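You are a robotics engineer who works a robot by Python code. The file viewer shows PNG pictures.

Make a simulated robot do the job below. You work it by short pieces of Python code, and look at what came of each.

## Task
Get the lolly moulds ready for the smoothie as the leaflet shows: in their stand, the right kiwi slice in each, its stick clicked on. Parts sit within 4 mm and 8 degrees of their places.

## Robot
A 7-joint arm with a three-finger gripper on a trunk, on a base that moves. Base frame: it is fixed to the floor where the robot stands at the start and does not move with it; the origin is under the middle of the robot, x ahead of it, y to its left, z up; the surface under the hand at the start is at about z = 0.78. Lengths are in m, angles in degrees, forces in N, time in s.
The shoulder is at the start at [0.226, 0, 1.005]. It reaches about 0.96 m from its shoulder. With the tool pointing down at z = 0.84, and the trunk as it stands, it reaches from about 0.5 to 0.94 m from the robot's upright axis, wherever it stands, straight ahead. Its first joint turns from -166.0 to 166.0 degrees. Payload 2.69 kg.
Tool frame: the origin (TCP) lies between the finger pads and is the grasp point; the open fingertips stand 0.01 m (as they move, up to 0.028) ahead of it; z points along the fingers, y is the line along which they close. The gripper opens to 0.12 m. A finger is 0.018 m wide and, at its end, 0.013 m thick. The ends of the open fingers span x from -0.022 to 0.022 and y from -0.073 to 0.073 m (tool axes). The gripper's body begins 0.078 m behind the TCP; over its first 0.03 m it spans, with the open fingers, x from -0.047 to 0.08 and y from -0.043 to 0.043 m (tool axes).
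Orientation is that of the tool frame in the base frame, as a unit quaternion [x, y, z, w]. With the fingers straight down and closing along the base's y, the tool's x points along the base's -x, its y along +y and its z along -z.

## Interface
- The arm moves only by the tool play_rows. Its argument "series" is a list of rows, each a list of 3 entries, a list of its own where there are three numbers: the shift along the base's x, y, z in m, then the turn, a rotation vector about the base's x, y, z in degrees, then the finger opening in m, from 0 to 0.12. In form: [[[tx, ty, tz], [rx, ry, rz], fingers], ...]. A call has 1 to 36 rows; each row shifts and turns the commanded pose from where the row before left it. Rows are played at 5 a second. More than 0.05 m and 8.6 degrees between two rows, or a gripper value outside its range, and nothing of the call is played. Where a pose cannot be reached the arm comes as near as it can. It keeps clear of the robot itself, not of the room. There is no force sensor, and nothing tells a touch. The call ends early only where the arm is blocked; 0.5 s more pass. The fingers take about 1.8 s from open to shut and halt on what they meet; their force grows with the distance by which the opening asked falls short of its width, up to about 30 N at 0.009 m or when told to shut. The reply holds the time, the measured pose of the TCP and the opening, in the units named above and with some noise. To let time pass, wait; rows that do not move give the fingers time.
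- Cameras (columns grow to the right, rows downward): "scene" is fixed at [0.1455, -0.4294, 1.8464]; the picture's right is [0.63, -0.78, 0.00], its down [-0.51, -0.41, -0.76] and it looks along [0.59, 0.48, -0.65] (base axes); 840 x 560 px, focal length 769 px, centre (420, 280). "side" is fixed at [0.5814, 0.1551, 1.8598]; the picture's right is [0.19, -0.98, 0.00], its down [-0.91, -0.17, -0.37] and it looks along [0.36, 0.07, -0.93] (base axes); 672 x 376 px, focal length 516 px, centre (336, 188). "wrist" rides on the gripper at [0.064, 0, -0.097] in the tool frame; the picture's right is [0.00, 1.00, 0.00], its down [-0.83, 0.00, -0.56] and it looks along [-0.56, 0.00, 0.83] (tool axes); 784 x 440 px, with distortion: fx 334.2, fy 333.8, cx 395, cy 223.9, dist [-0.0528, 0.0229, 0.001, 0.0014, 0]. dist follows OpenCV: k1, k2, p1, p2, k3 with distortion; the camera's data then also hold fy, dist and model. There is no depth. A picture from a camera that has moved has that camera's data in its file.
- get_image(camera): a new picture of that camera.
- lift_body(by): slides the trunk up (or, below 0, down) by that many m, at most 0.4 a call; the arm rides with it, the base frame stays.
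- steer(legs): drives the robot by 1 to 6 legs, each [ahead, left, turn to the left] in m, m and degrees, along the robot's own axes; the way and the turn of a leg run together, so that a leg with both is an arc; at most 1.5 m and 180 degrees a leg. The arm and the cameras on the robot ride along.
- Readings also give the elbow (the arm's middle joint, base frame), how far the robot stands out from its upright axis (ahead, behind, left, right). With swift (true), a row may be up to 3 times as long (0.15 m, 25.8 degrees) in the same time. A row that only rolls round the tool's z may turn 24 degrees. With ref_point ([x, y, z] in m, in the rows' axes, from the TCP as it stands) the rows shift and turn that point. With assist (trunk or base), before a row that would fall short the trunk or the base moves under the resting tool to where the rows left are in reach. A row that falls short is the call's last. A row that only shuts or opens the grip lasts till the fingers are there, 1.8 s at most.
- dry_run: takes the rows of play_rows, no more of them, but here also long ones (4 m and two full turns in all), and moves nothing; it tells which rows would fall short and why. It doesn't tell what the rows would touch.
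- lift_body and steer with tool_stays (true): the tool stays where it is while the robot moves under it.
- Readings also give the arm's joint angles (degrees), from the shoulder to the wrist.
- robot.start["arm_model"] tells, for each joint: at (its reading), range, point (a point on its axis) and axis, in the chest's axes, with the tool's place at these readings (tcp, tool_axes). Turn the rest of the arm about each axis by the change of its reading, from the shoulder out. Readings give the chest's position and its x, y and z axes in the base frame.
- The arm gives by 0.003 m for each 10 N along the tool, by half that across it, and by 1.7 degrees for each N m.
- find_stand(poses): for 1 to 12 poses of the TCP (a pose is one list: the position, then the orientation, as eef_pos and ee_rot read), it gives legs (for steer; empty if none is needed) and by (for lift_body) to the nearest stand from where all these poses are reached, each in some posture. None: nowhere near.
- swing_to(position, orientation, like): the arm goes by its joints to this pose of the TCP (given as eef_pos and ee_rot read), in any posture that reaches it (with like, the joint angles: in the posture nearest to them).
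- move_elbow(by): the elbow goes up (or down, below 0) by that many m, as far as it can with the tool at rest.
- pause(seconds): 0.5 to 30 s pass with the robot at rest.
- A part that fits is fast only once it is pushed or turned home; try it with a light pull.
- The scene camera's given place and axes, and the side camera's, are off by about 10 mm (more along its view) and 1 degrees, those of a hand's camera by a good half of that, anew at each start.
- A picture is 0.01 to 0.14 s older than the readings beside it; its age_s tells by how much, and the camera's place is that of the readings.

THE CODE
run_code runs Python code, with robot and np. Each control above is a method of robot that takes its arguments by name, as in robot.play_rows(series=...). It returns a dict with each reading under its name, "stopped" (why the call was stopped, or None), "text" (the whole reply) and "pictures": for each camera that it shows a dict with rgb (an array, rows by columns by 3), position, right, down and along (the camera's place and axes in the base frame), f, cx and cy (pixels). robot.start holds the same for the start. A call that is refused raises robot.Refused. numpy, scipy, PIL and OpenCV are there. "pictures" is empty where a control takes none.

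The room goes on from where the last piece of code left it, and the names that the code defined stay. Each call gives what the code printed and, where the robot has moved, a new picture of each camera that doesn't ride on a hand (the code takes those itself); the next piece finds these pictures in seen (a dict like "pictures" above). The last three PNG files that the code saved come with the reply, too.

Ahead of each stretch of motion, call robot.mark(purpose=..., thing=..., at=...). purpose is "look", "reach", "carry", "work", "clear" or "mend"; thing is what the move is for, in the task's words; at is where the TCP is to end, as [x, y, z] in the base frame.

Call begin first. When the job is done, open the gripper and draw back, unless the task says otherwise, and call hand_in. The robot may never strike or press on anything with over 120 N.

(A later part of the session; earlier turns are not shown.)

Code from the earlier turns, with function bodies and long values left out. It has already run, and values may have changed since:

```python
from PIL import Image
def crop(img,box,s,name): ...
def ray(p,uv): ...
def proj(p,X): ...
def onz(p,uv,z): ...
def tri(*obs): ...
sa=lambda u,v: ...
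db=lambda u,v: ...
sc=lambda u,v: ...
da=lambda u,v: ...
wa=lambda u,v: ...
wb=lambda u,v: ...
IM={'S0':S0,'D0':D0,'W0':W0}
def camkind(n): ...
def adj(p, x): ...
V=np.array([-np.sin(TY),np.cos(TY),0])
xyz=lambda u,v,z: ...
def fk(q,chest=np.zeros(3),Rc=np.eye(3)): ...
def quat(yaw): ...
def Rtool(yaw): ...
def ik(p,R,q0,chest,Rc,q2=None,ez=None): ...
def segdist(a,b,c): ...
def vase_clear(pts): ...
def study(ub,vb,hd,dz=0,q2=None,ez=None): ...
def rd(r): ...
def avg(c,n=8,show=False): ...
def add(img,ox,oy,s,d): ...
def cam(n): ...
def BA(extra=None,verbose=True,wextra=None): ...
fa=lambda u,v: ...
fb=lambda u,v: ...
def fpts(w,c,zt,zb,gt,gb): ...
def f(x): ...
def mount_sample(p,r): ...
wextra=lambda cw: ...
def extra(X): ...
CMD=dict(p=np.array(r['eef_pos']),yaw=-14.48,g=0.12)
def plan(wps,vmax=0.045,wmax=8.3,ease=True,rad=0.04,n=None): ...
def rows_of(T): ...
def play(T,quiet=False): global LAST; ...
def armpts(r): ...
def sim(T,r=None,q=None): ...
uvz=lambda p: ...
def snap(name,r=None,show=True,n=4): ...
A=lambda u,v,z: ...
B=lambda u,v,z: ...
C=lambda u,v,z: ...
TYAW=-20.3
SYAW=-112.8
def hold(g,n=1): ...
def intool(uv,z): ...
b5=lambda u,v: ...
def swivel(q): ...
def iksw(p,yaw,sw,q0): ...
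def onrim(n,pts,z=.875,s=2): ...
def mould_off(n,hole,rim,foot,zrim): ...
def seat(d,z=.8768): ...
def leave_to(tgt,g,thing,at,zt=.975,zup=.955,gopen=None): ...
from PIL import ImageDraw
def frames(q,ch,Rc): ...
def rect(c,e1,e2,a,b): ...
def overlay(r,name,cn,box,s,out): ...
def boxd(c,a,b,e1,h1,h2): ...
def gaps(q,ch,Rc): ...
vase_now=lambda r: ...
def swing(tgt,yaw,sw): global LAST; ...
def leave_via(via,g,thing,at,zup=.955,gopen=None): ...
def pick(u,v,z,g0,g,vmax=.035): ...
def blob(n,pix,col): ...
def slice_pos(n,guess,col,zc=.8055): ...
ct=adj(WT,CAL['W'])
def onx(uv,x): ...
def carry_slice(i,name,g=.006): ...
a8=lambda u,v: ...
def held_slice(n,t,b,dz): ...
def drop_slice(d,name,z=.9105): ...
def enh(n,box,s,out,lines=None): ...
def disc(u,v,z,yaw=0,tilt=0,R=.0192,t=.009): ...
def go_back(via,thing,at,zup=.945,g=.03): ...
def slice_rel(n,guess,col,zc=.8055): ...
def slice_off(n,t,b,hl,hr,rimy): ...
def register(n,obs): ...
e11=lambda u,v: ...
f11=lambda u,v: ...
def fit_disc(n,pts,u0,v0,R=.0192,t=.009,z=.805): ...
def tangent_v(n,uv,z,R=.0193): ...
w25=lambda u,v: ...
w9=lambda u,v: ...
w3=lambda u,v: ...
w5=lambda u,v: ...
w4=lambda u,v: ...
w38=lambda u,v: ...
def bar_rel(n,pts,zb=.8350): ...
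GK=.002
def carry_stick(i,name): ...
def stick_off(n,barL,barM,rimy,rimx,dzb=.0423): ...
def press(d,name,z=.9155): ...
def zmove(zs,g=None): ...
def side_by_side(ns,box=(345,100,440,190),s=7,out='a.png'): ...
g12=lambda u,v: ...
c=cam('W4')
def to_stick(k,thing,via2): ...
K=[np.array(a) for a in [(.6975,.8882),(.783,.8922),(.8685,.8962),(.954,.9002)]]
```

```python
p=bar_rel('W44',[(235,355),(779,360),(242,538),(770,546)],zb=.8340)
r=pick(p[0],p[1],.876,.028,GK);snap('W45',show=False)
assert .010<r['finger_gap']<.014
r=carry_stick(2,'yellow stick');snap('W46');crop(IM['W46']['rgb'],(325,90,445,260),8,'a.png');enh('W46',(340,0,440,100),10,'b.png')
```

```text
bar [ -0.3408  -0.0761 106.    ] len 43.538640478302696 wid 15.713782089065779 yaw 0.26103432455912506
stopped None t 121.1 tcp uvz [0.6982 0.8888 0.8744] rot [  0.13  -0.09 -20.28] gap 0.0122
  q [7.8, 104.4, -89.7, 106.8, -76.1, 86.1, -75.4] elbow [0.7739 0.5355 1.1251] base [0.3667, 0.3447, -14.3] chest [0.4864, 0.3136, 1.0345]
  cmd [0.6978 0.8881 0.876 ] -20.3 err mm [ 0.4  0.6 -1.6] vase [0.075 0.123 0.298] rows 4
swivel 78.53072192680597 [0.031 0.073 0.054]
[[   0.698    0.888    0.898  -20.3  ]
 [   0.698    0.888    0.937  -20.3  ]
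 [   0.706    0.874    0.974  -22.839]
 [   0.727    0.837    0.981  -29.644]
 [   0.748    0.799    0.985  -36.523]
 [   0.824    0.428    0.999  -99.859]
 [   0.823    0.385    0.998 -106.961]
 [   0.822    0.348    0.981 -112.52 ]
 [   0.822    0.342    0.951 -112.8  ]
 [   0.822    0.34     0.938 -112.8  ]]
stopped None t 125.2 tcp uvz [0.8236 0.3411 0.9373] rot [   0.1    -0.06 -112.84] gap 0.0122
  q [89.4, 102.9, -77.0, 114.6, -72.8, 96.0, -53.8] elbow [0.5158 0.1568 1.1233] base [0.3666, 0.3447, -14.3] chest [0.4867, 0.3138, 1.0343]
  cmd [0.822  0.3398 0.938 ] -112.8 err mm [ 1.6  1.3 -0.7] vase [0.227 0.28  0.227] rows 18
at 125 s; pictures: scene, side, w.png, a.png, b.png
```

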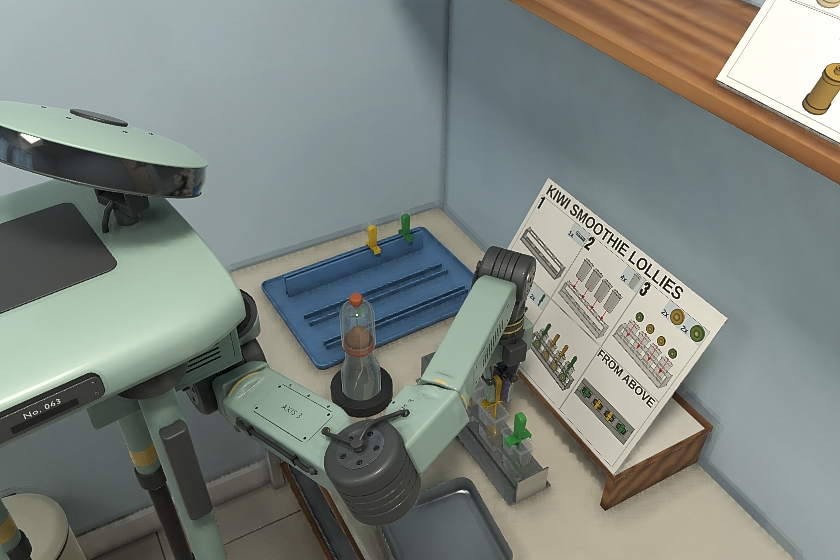

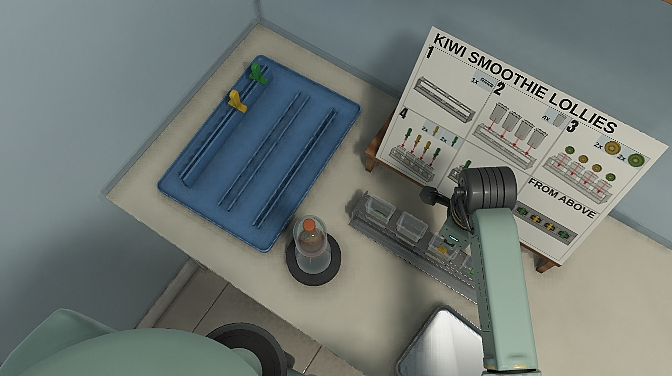

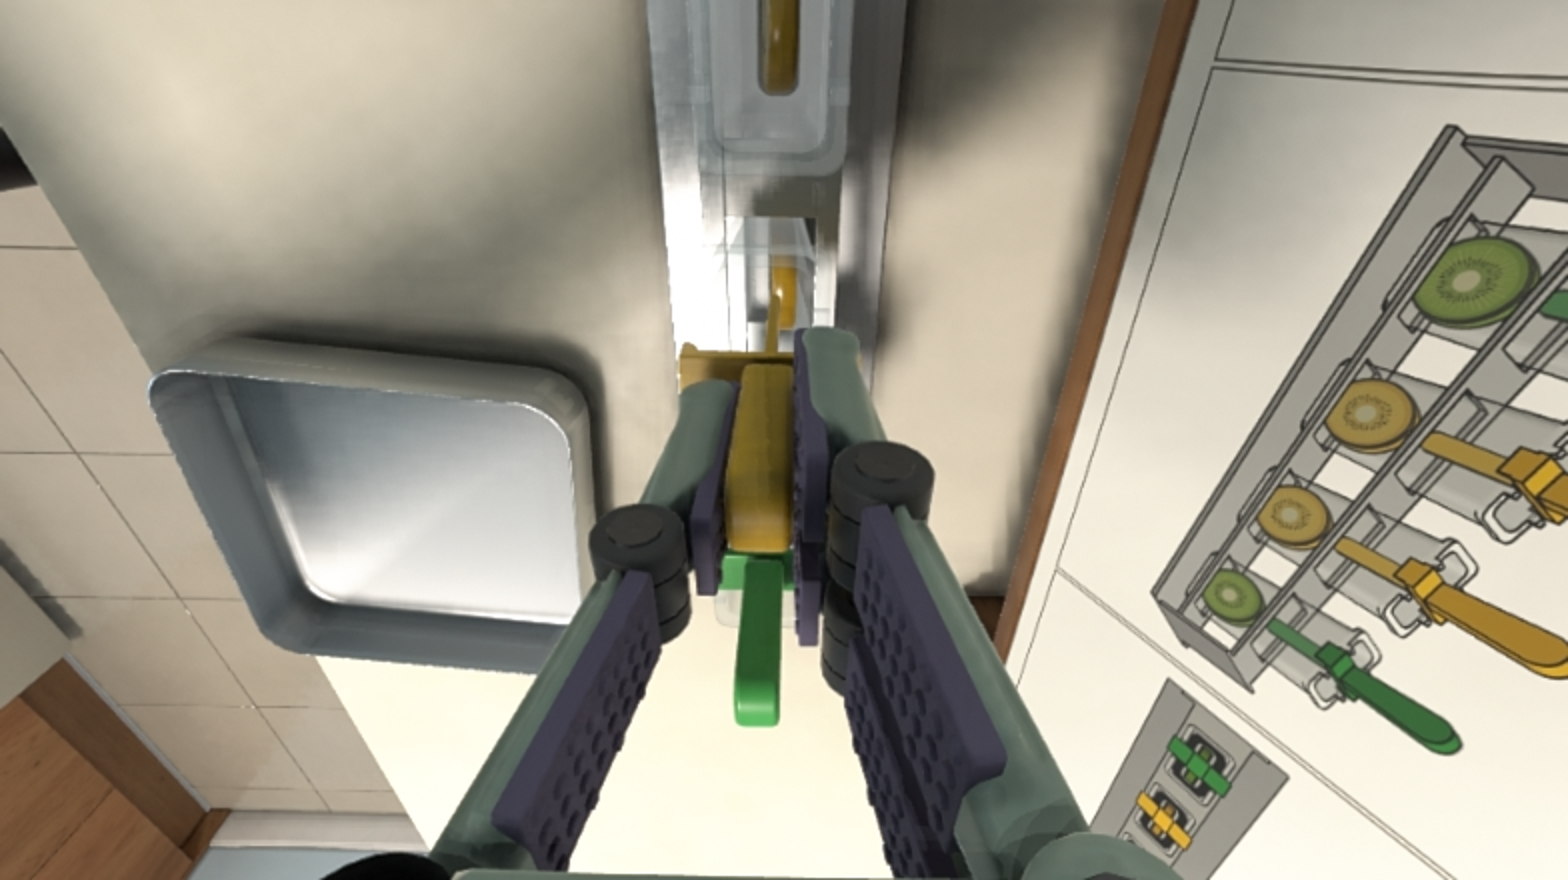

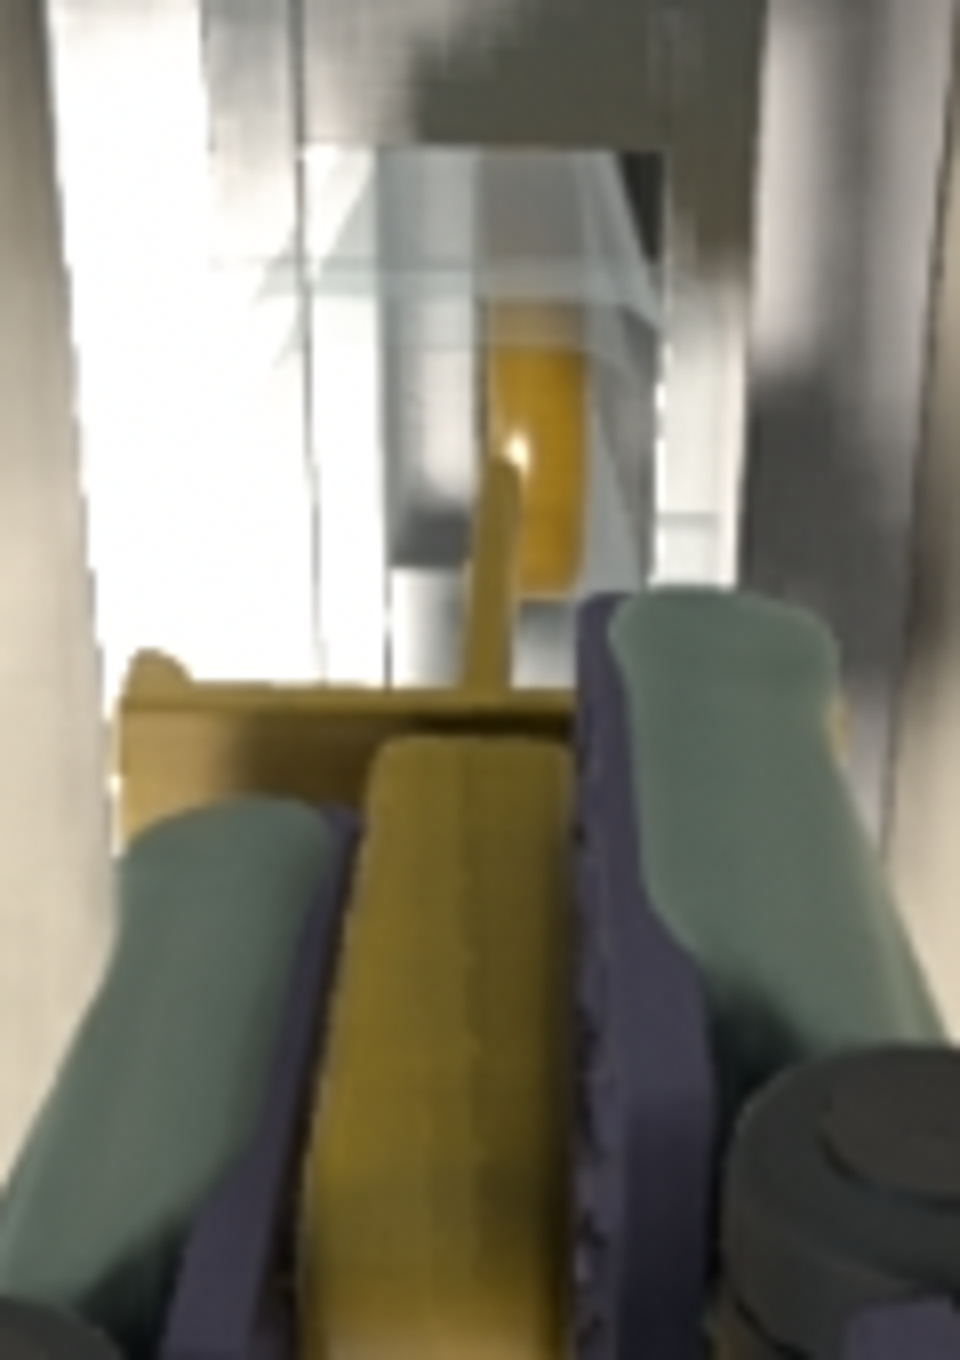

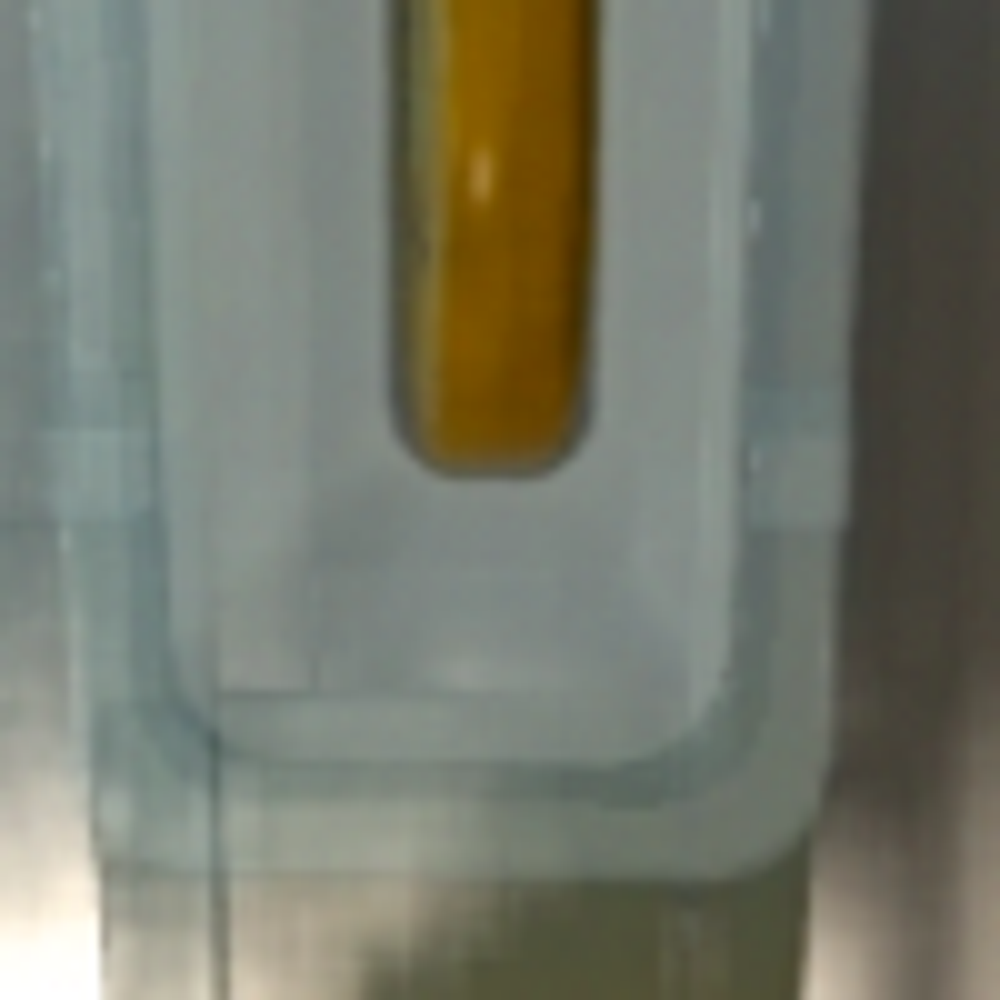

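```python
d=stick_off('W46',(120,707),(480,712),258,(724,400),dzb=.0415)
c=cam('W46');print('lug',uvz(onz(c,a8(690,518),.875)))
assert np.abs(d).max()<.004
r=press(d,'yellow stick',z=.9148);snap('W47',n=8);crop(IM['W47']['rgb'],(350,100,430,185),14,'a.png')
```

```text
tool [  7.7213 -21.4066  41.5   ] [ 7.7653 -0.0234 41.5   ]
bar [0.8244 0.3422] rim [0.8214 0.3402] d [-3.0255 -2.033 ]
lug [0.8369 0.3538 0.875 ]
stopped None t 126.4 tcp uvz [0.8201 0.3377 0.9222] rot [   0.25   -0.03 -113.  ] gap 0.0122
  q [90.0, 101.8, -78.4, 115.8, -74.4, 94.8, -53.7] elbow [0.5095 0.1501 1.1181] base [0.3666, 0.3447, -14.3] chest [0.4854, 0.314, 1.0342]
  cmd [0.819  0.3378 0.9148] -112.8 err mm [ 1.2 -0.1  7.4] vase [0.229 0.273 0.227] rows 6
at 126 s; pictures: scene, side, w.png, a.png
```

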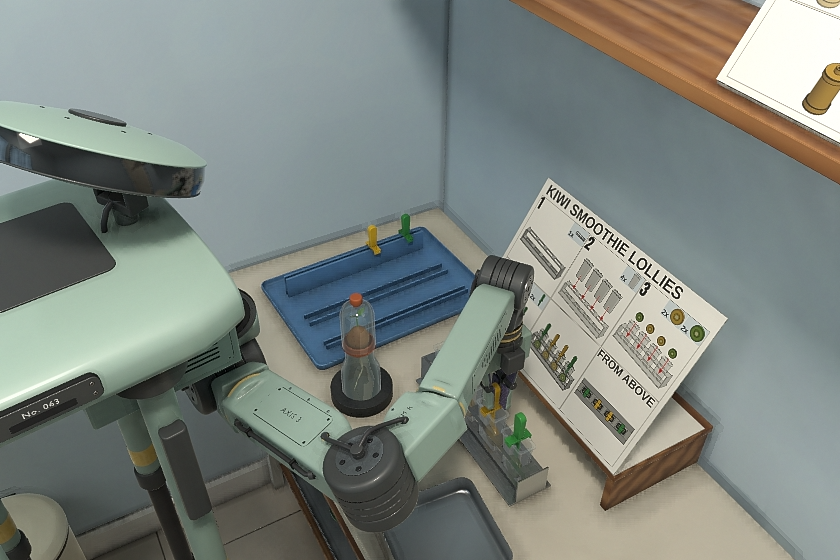

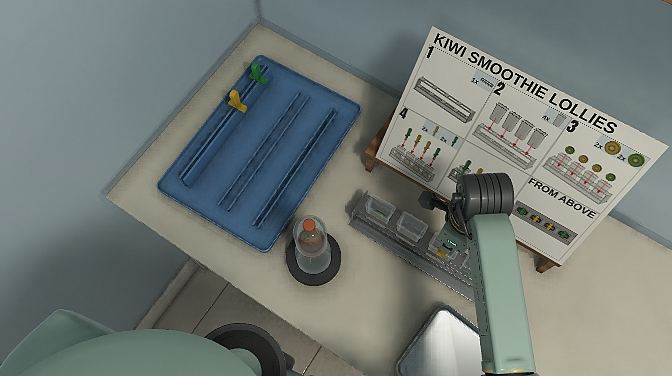

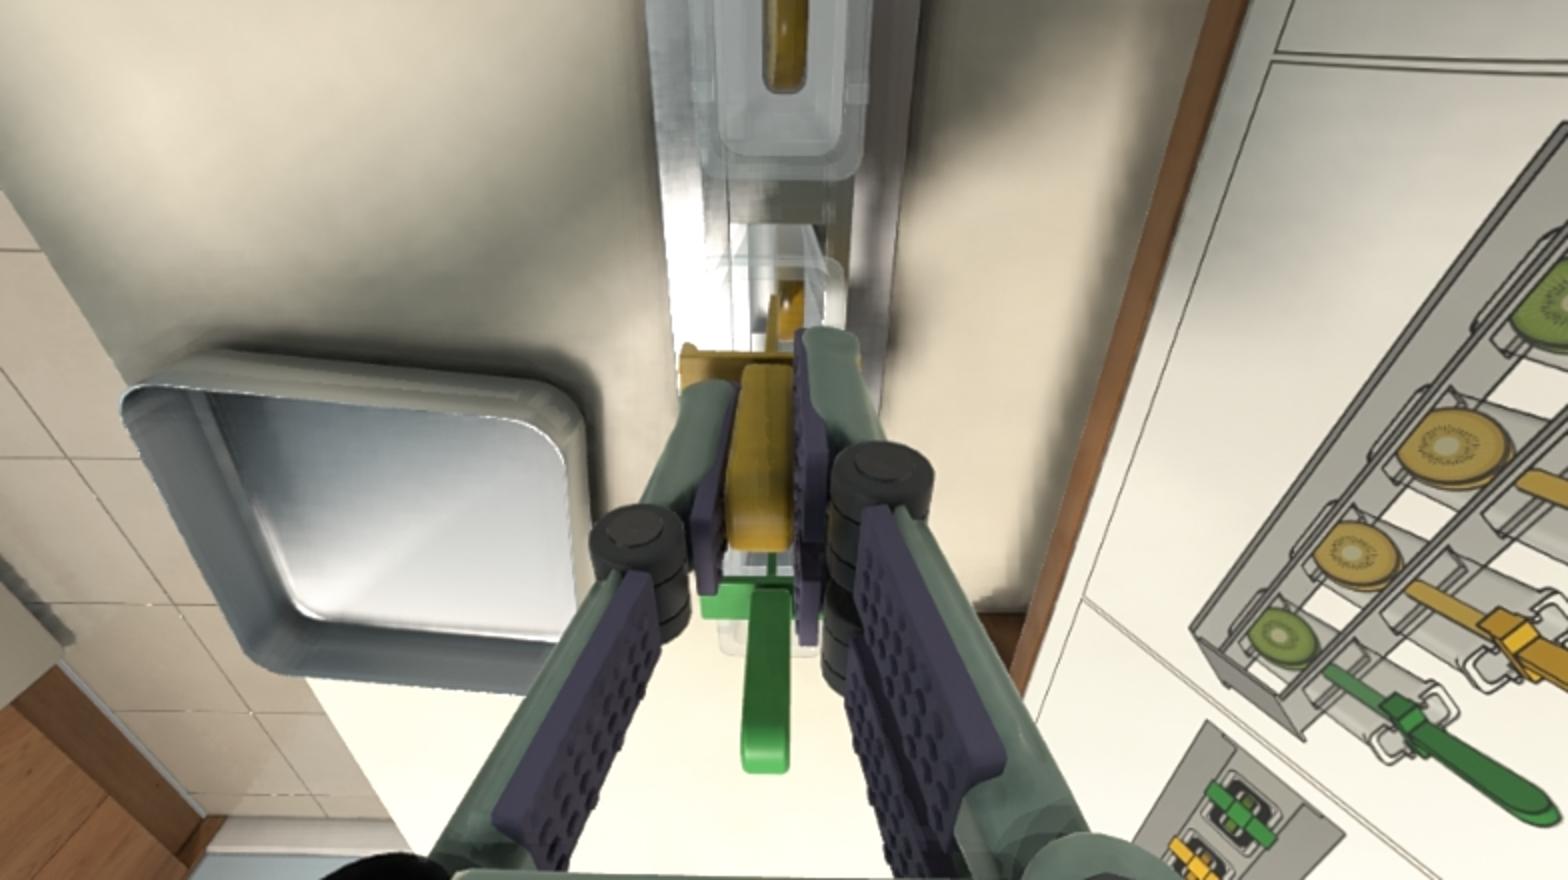

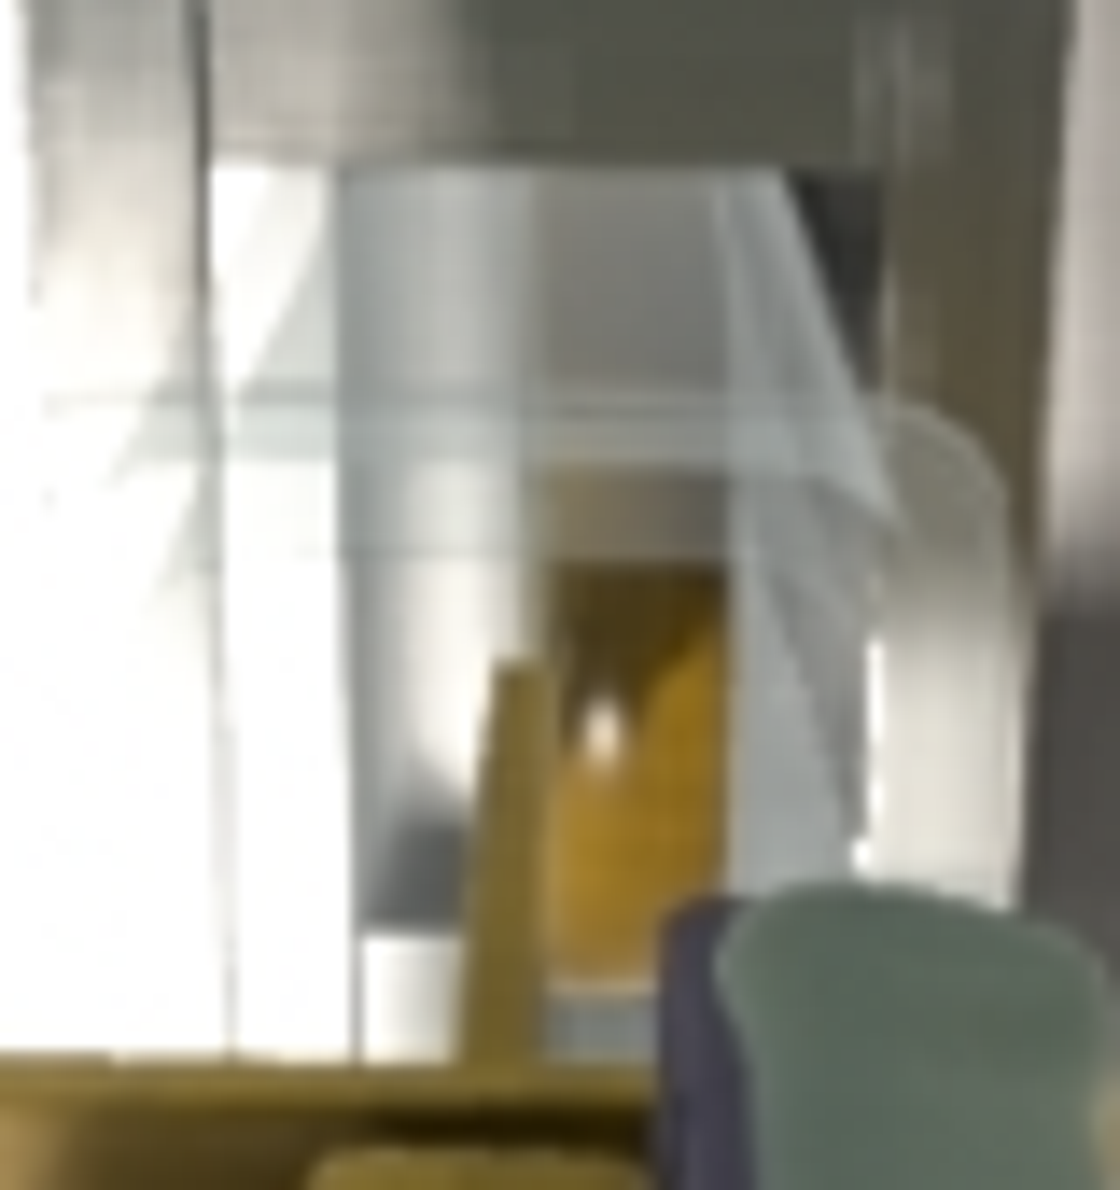

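```python
r=zmove([.922,.927]);snap('W48',show=False);side_by_side(['W47','W48'])
```

```text
stopped None t 127.2 tcp uvz [0.8193 0.3376 0.928 ] rot [   0.51   -0.06 -113.  ] gap 0.0122
  q [90.4, 102.1, -77.7, 115.9, -73.9, 95.1, -53.7] elbow [0.5064 0.153  1.1175] base [0.3667, 0.3447, -14.3] chest [0.4856, 0.3143, 1.0343]
  cmd [0.819  0.3378 0.927 ] -112.8 err mm [ 0.4 -0.2  1. ] vase [0.229 0.275 0.226] rows 2
at 127 s; pictures: scene, side, a.png
```

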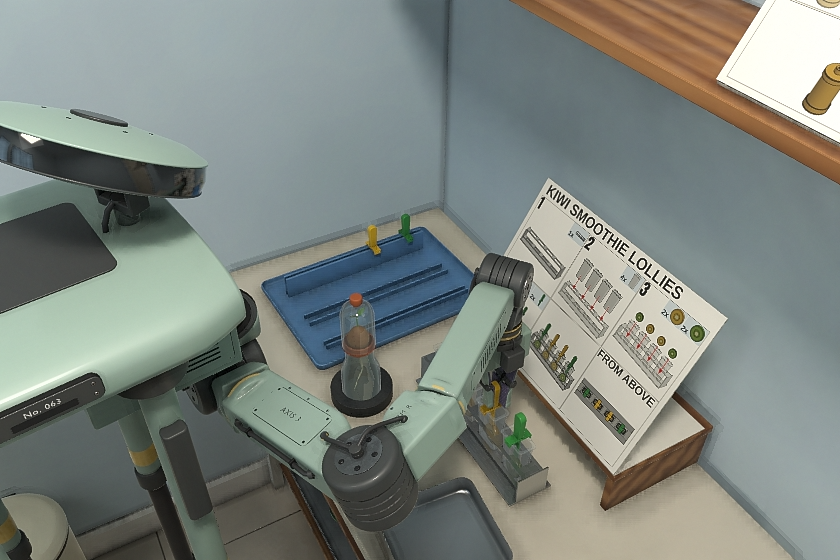

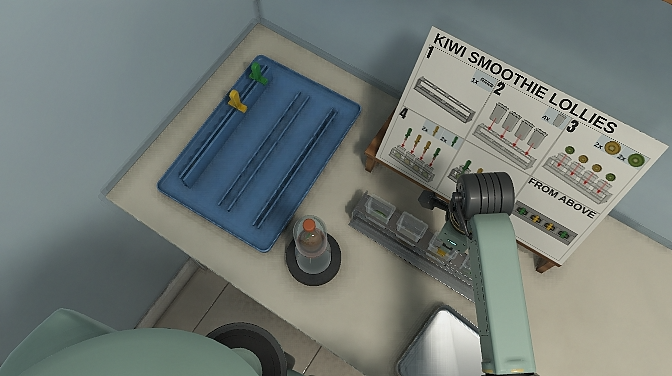

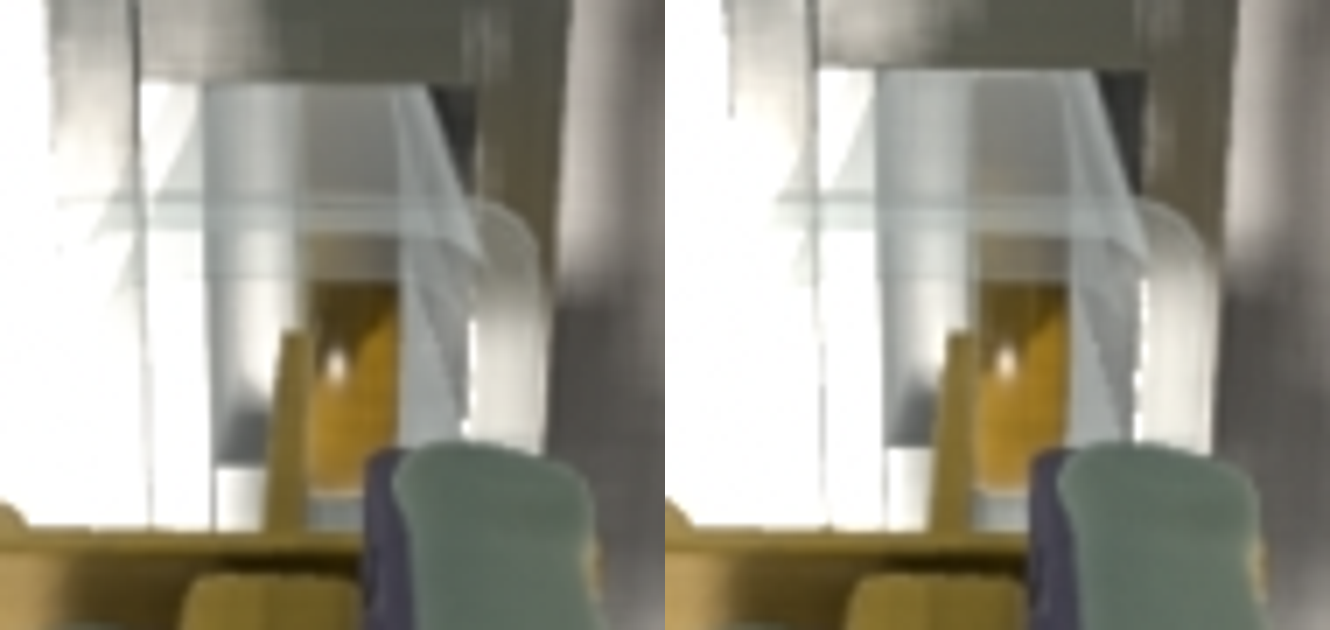

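```python
robot.mark(purpose='mend',thing='yellow kiwi slice',at=[float(a) for a in xyz(.807,.339,.945)])
L=lambda a:[float(x) for x in a]
REF=.1077
rows=[[L(xyz(.001,.0008,.009)),[0,0,0],GK],[L(xyz(.001,.0007,.010)),[0,0,0],GK]]+[[[0,0,0],L(-V*a),GK] for a in (3,3,3)]
print(robot.dry_run(series=rows)['text'])
r=robot.play_rows(series=rows,ref_point=[0,0,-REF]);LAST=r;rd(r);TILT=9
CMD['p']=CMD['p']+xyz(.002,.0015,.019)
snap('W49',show=True);side_by_side(['W48','W49'])
```

```text
every row is in reach
stopped None t 128.8 tcp uvz [0.8052 0.3396 0.9444] rot [   8.78   -0.04 -112.91] gap 0.0122
  q [96.8, 101.7, -72.7, 123.4, -76.1, 90.5, -52.3] elbow [0.469  0.1438 1.1179] base [0.3667, 0.3447, -14.3] chest [0.4857, 0.3143, 1.0352]
at 129 s; pictures: scene, side, w.png, a.png
```

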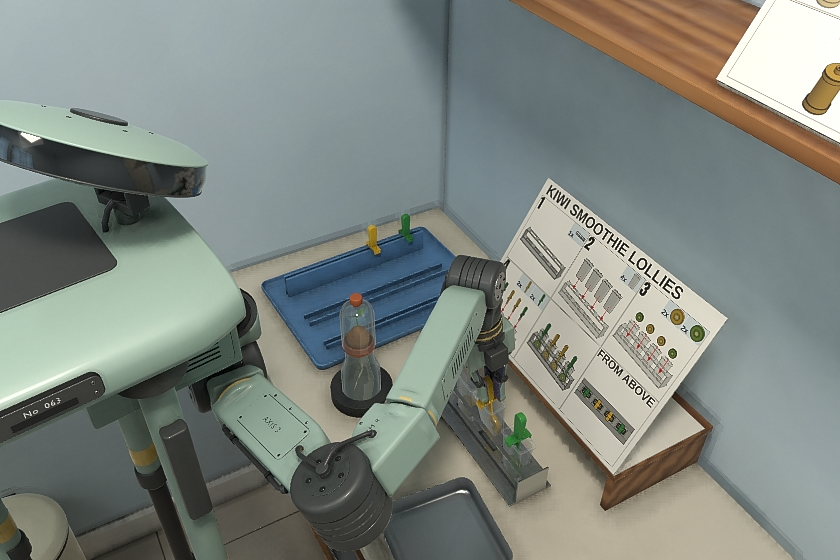

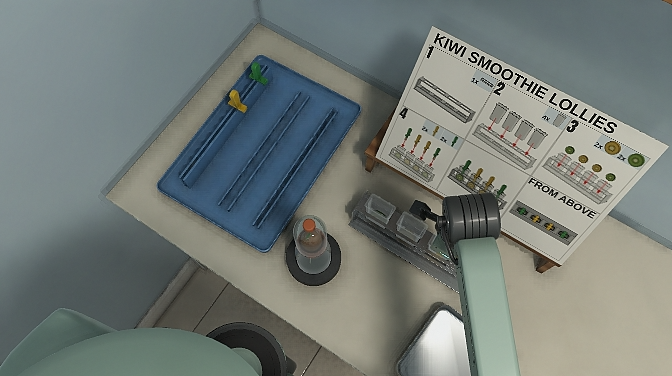

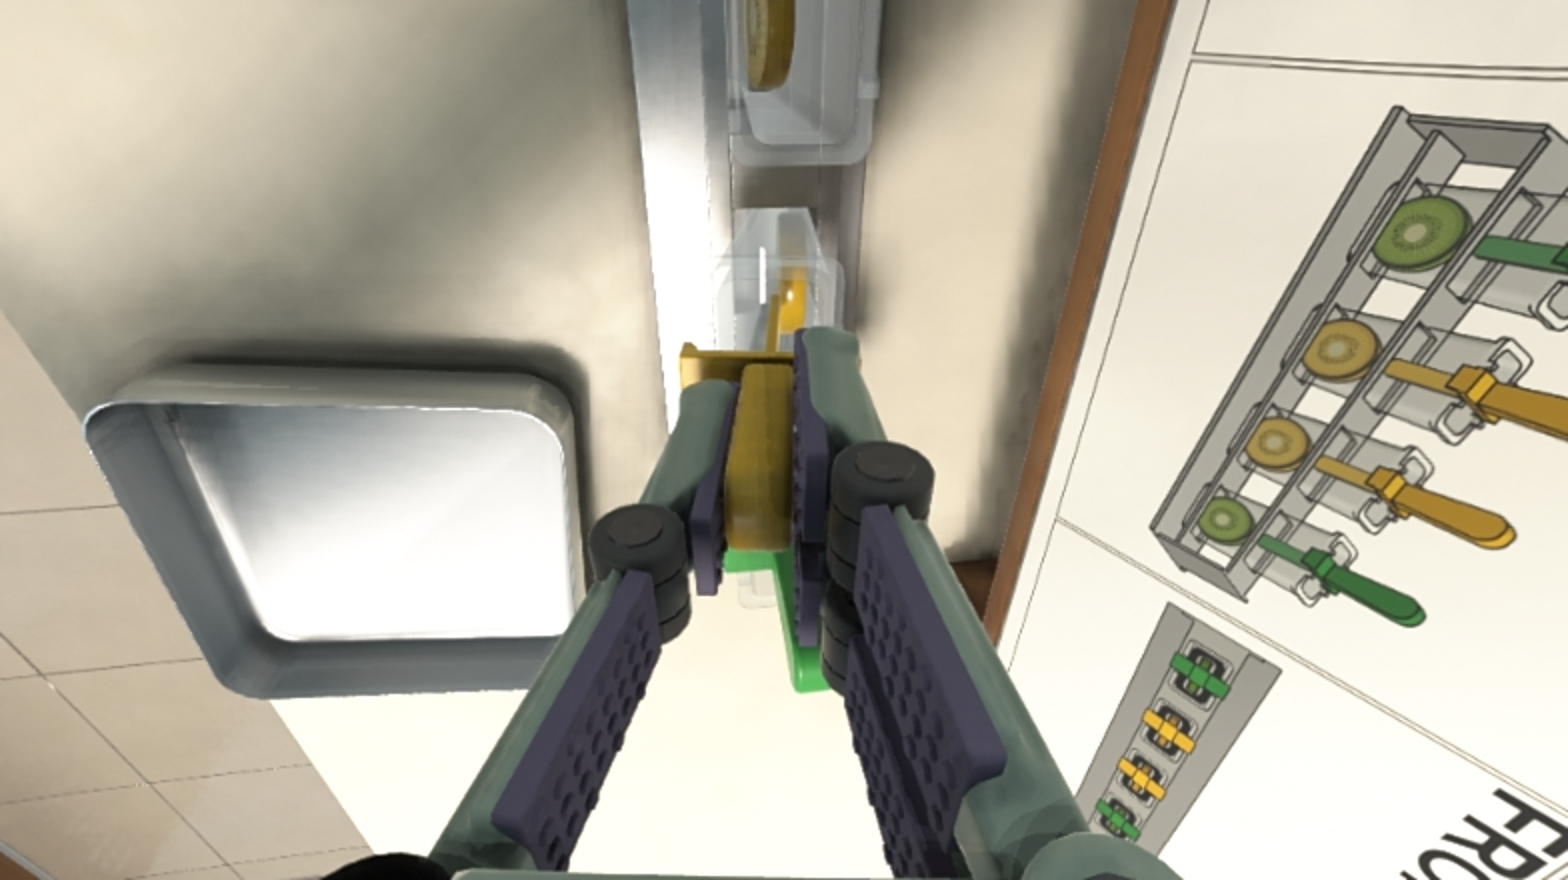

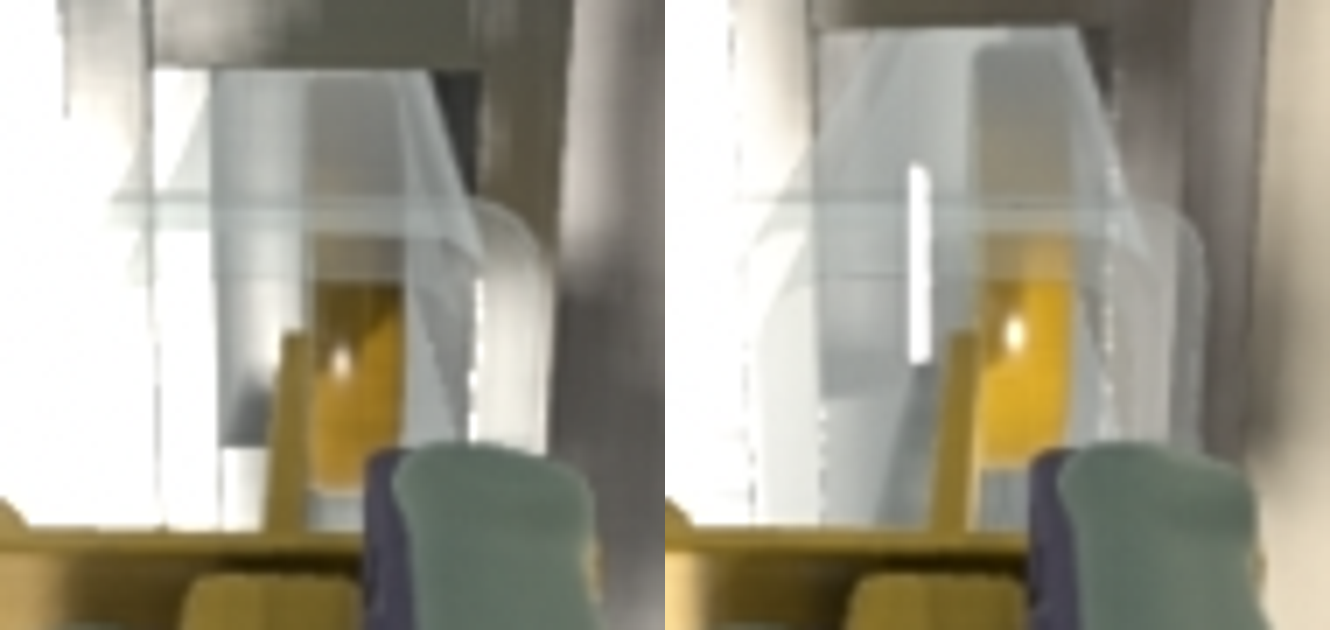

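```python
snap('W49b',show=False,n=12)
def stretch(n,box,s,out,lo=110,hi=225,lines=None,c_=None):
    a=IM[n]['rgb'][box[1]:box[3],box[0]:box[2]].astype(float);a=np.clip((a-lo)/(hi-lo),0,1)*255
    im=Image.fromarray(a.astype(np.uint8)).resize((int(a.shape[1]*s),int(a.shape[0]*s)),Image.BICUBIC);D=ImageDraw.Draw(im)
    for P_,col in lines or []: D.line([tuple(b) for b in (proj(c_ or ct,np.array(P_))-box[:2])*s],fill=col,width=1)
    im.save(out)
stretch('W49b',(350,98,430,185),15,'a.png',90,235)
```

```text
at 129 s; pictures: a.png
```

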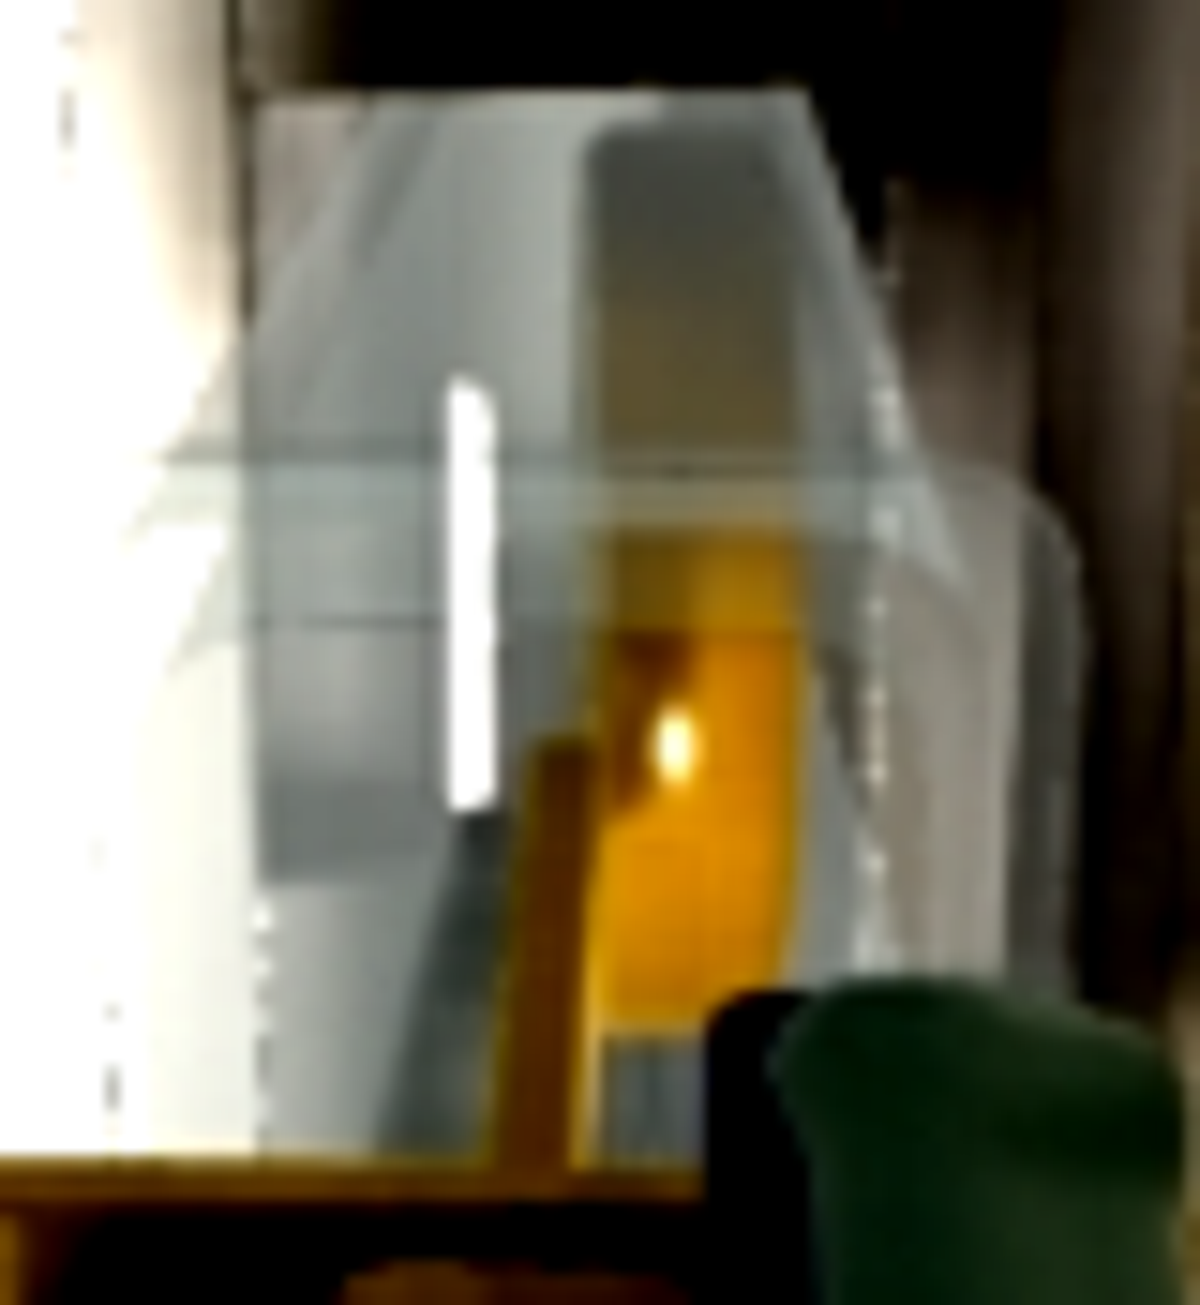

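```python
snap('W50')
from PIL import Image
Image.fromarray(IM['W50']['rgb']).save('a.png')
crop(IM['W50']['rgb'],(340,90,440,190),10,'b.png')
import inspect
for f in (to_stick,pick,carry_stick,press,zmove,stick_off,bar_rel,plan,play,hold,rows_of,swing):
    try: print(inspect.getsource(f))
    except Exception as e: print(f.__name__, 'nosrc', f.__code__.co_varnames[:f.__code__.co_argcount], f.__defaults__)
print(CMD)
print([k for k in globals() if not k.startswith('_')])
```

```text
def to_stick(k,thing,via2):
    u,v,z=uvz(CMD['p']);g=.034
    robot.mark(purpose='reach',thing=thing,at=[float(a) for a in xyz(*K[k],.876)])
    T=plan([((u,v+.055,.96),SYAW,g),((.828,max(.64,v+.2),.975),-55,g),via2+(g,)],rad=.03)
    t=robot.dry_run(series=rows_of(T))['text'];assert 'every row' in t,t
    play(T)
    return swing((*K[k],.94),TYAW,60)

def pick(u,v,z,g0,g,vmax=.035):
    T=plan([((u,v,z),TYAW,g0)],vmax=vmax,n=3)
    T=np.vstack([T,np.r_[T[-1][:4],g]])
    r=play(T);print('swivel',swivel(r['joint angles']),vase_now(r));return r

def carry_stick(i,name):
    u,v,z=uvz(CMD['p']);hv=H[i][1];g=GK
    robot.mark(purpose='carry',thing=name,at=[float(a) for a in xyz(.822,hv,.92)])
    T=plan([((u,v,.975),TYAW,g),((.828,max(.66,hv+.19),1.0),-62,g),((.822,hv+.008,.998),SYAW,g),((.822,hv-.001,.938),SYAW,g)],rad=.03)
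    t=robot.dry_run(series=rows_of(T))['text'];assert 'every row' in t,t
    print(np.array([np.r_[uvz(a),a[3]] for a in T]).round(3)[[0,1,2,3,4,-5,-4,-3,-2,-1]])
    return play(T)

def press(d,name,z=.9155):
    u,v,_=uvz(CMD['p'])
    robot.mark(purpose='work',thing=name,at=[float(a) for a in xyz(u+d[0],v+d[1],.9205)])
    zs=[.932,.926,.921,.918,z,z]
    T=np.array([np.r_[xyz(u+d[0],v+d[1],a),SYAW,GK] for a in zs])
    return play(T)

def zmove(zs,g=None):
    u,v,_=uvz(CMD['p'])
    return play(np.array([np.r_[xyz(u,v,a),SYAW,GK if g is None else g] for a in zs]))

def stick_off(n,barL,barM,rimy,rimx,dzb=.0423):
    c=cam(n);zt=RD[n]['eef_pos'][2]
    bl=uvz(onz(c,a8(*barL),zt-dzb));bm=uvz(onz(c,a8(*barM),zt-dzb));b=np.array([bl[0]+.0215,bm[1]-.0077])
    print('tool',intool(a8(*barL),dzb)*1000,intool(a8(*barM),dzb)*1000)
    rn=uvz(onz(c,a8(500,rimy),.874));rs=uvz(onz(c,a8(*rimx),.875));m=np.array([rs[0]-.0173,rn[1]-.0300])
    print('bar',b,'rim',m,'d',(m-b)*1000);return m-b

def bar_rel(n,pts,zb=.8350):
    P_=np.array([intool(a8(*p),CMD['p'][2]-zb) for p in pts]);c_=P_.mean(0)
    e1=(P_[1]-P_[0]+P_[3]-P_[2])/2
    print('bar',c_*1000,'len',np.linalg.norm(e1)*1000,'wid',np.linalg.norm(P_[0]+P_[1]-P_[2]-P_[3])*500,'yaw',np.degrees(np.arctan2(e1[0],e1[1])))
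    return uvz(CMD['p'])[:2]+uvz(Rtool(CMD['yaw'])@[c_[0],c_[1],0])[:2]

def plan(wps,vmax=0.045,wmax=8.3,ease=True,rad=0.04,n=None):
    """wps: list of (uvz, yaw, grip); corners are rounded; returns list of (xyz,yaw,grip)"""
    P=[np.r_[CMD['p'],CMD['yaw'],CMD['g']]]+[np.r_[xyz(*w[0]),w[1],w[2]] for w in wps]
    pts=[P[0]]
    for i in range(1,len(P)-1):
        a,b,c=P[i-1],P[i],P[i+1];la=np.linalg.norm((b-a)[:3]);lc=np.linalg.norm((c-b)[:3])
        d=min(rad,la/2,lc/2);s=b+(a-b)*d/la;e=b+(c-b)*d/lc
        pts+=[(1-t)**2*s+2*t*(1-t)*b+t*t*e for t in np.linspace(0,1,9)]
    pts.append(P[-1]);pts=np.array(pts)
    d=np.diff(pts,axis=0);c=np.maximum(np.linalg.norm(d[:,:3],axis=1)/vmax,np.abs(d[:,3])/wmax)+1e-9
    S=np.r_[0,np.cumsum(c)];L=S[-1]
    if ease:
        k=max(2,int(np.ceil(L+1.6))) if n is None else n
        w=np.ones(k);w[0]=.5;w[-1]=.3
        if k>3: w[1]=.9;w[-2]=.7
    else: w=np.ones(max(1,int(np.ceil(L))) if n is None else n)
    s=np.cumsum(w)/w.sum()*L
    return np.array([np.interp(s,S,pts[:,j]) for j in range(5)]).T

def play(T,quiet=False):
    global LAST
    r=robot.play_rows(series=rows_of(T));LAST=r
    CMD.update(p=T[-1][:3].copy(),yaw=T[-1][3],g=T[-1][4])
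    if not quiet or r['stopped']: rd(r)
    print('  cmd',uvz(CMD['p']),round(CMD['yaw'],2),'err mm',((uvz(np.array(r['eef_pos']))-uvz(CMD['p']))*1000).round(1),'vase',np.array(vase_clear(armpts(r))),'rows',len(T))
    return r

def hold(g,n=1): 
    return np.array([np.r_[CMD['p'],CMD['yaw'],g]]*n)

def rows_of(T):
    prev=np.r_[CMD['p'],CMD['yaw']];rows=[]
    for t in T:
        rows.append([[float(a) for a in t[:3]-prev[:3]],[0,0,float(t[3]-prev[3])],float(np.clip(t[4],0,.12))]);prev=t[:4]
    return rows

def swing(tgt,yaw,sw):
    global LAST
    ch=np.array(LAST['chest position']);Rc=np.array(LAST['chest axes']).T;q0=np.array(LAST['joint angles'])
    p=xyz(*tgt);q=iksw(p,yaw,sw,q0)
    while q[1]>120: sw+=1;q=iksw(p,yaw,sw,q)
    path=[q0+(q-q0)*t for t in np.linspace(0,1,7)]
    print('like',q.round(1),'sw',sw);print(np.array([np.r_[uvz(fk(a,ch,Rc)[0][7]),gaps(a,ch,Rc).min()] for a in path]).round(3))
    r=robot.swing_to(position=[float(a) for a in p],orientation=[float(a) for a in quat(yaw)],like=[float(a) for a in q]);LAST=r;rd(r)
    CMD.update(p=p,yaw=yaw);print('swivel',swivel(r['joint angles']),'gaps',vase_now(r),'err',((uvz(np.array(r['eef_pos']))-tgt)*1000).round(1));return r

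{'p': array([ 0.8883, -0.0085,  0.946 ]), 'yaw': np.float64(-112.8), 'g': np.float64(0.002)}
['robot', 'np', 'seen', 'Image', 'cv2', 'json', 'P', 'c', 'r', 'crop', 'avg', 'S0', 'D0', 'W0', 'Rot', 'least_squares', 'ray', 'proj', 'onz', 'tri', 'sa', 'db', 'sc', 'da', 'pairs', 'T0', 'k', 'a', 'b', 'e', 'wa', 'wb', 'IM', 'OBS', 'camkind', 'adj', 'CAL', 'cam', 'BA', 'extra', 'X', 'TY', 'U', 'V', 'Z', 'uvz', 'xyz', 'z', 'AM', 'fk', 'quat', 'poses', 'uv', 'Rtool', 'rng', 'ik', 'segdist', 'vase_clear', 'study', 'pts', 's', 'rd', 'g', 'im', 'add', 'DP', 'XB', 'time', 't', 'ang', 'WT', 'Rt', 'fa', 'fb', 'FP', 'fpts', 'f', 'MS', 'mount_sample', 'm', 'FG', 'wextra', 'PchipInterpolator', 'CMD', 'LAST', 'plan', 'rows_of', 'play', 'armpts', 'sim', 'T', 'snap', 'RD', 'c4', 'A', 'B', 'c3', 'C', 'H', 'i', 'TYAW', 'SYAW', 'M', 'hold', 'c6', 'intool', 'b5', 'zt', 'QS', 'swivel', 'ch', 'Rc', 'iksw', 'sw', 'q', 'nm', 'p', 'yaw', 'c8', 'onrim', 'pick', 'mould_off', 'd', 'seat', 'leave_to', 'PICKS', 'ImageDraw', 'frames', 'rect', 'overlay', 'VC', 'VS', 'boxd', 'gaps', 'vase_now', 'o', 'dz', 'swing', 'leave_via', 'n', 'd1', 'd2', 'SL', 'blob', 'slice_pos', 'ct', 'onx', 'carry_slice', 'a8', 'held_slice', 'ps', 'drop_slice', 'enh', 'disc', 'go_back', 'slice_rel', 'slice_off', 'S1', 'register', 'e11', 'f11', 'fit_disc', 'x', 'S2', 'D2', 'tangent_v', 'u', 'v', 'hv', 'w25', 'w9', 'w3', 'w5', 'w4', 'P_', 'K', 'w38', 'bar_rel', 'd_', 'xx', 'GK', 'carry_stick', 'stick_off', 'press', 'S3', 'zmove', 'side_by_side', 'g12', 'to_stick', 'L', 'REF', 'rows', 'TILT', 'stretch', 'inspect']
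at 129 s; pictures: w.png, a.png, b.png
```

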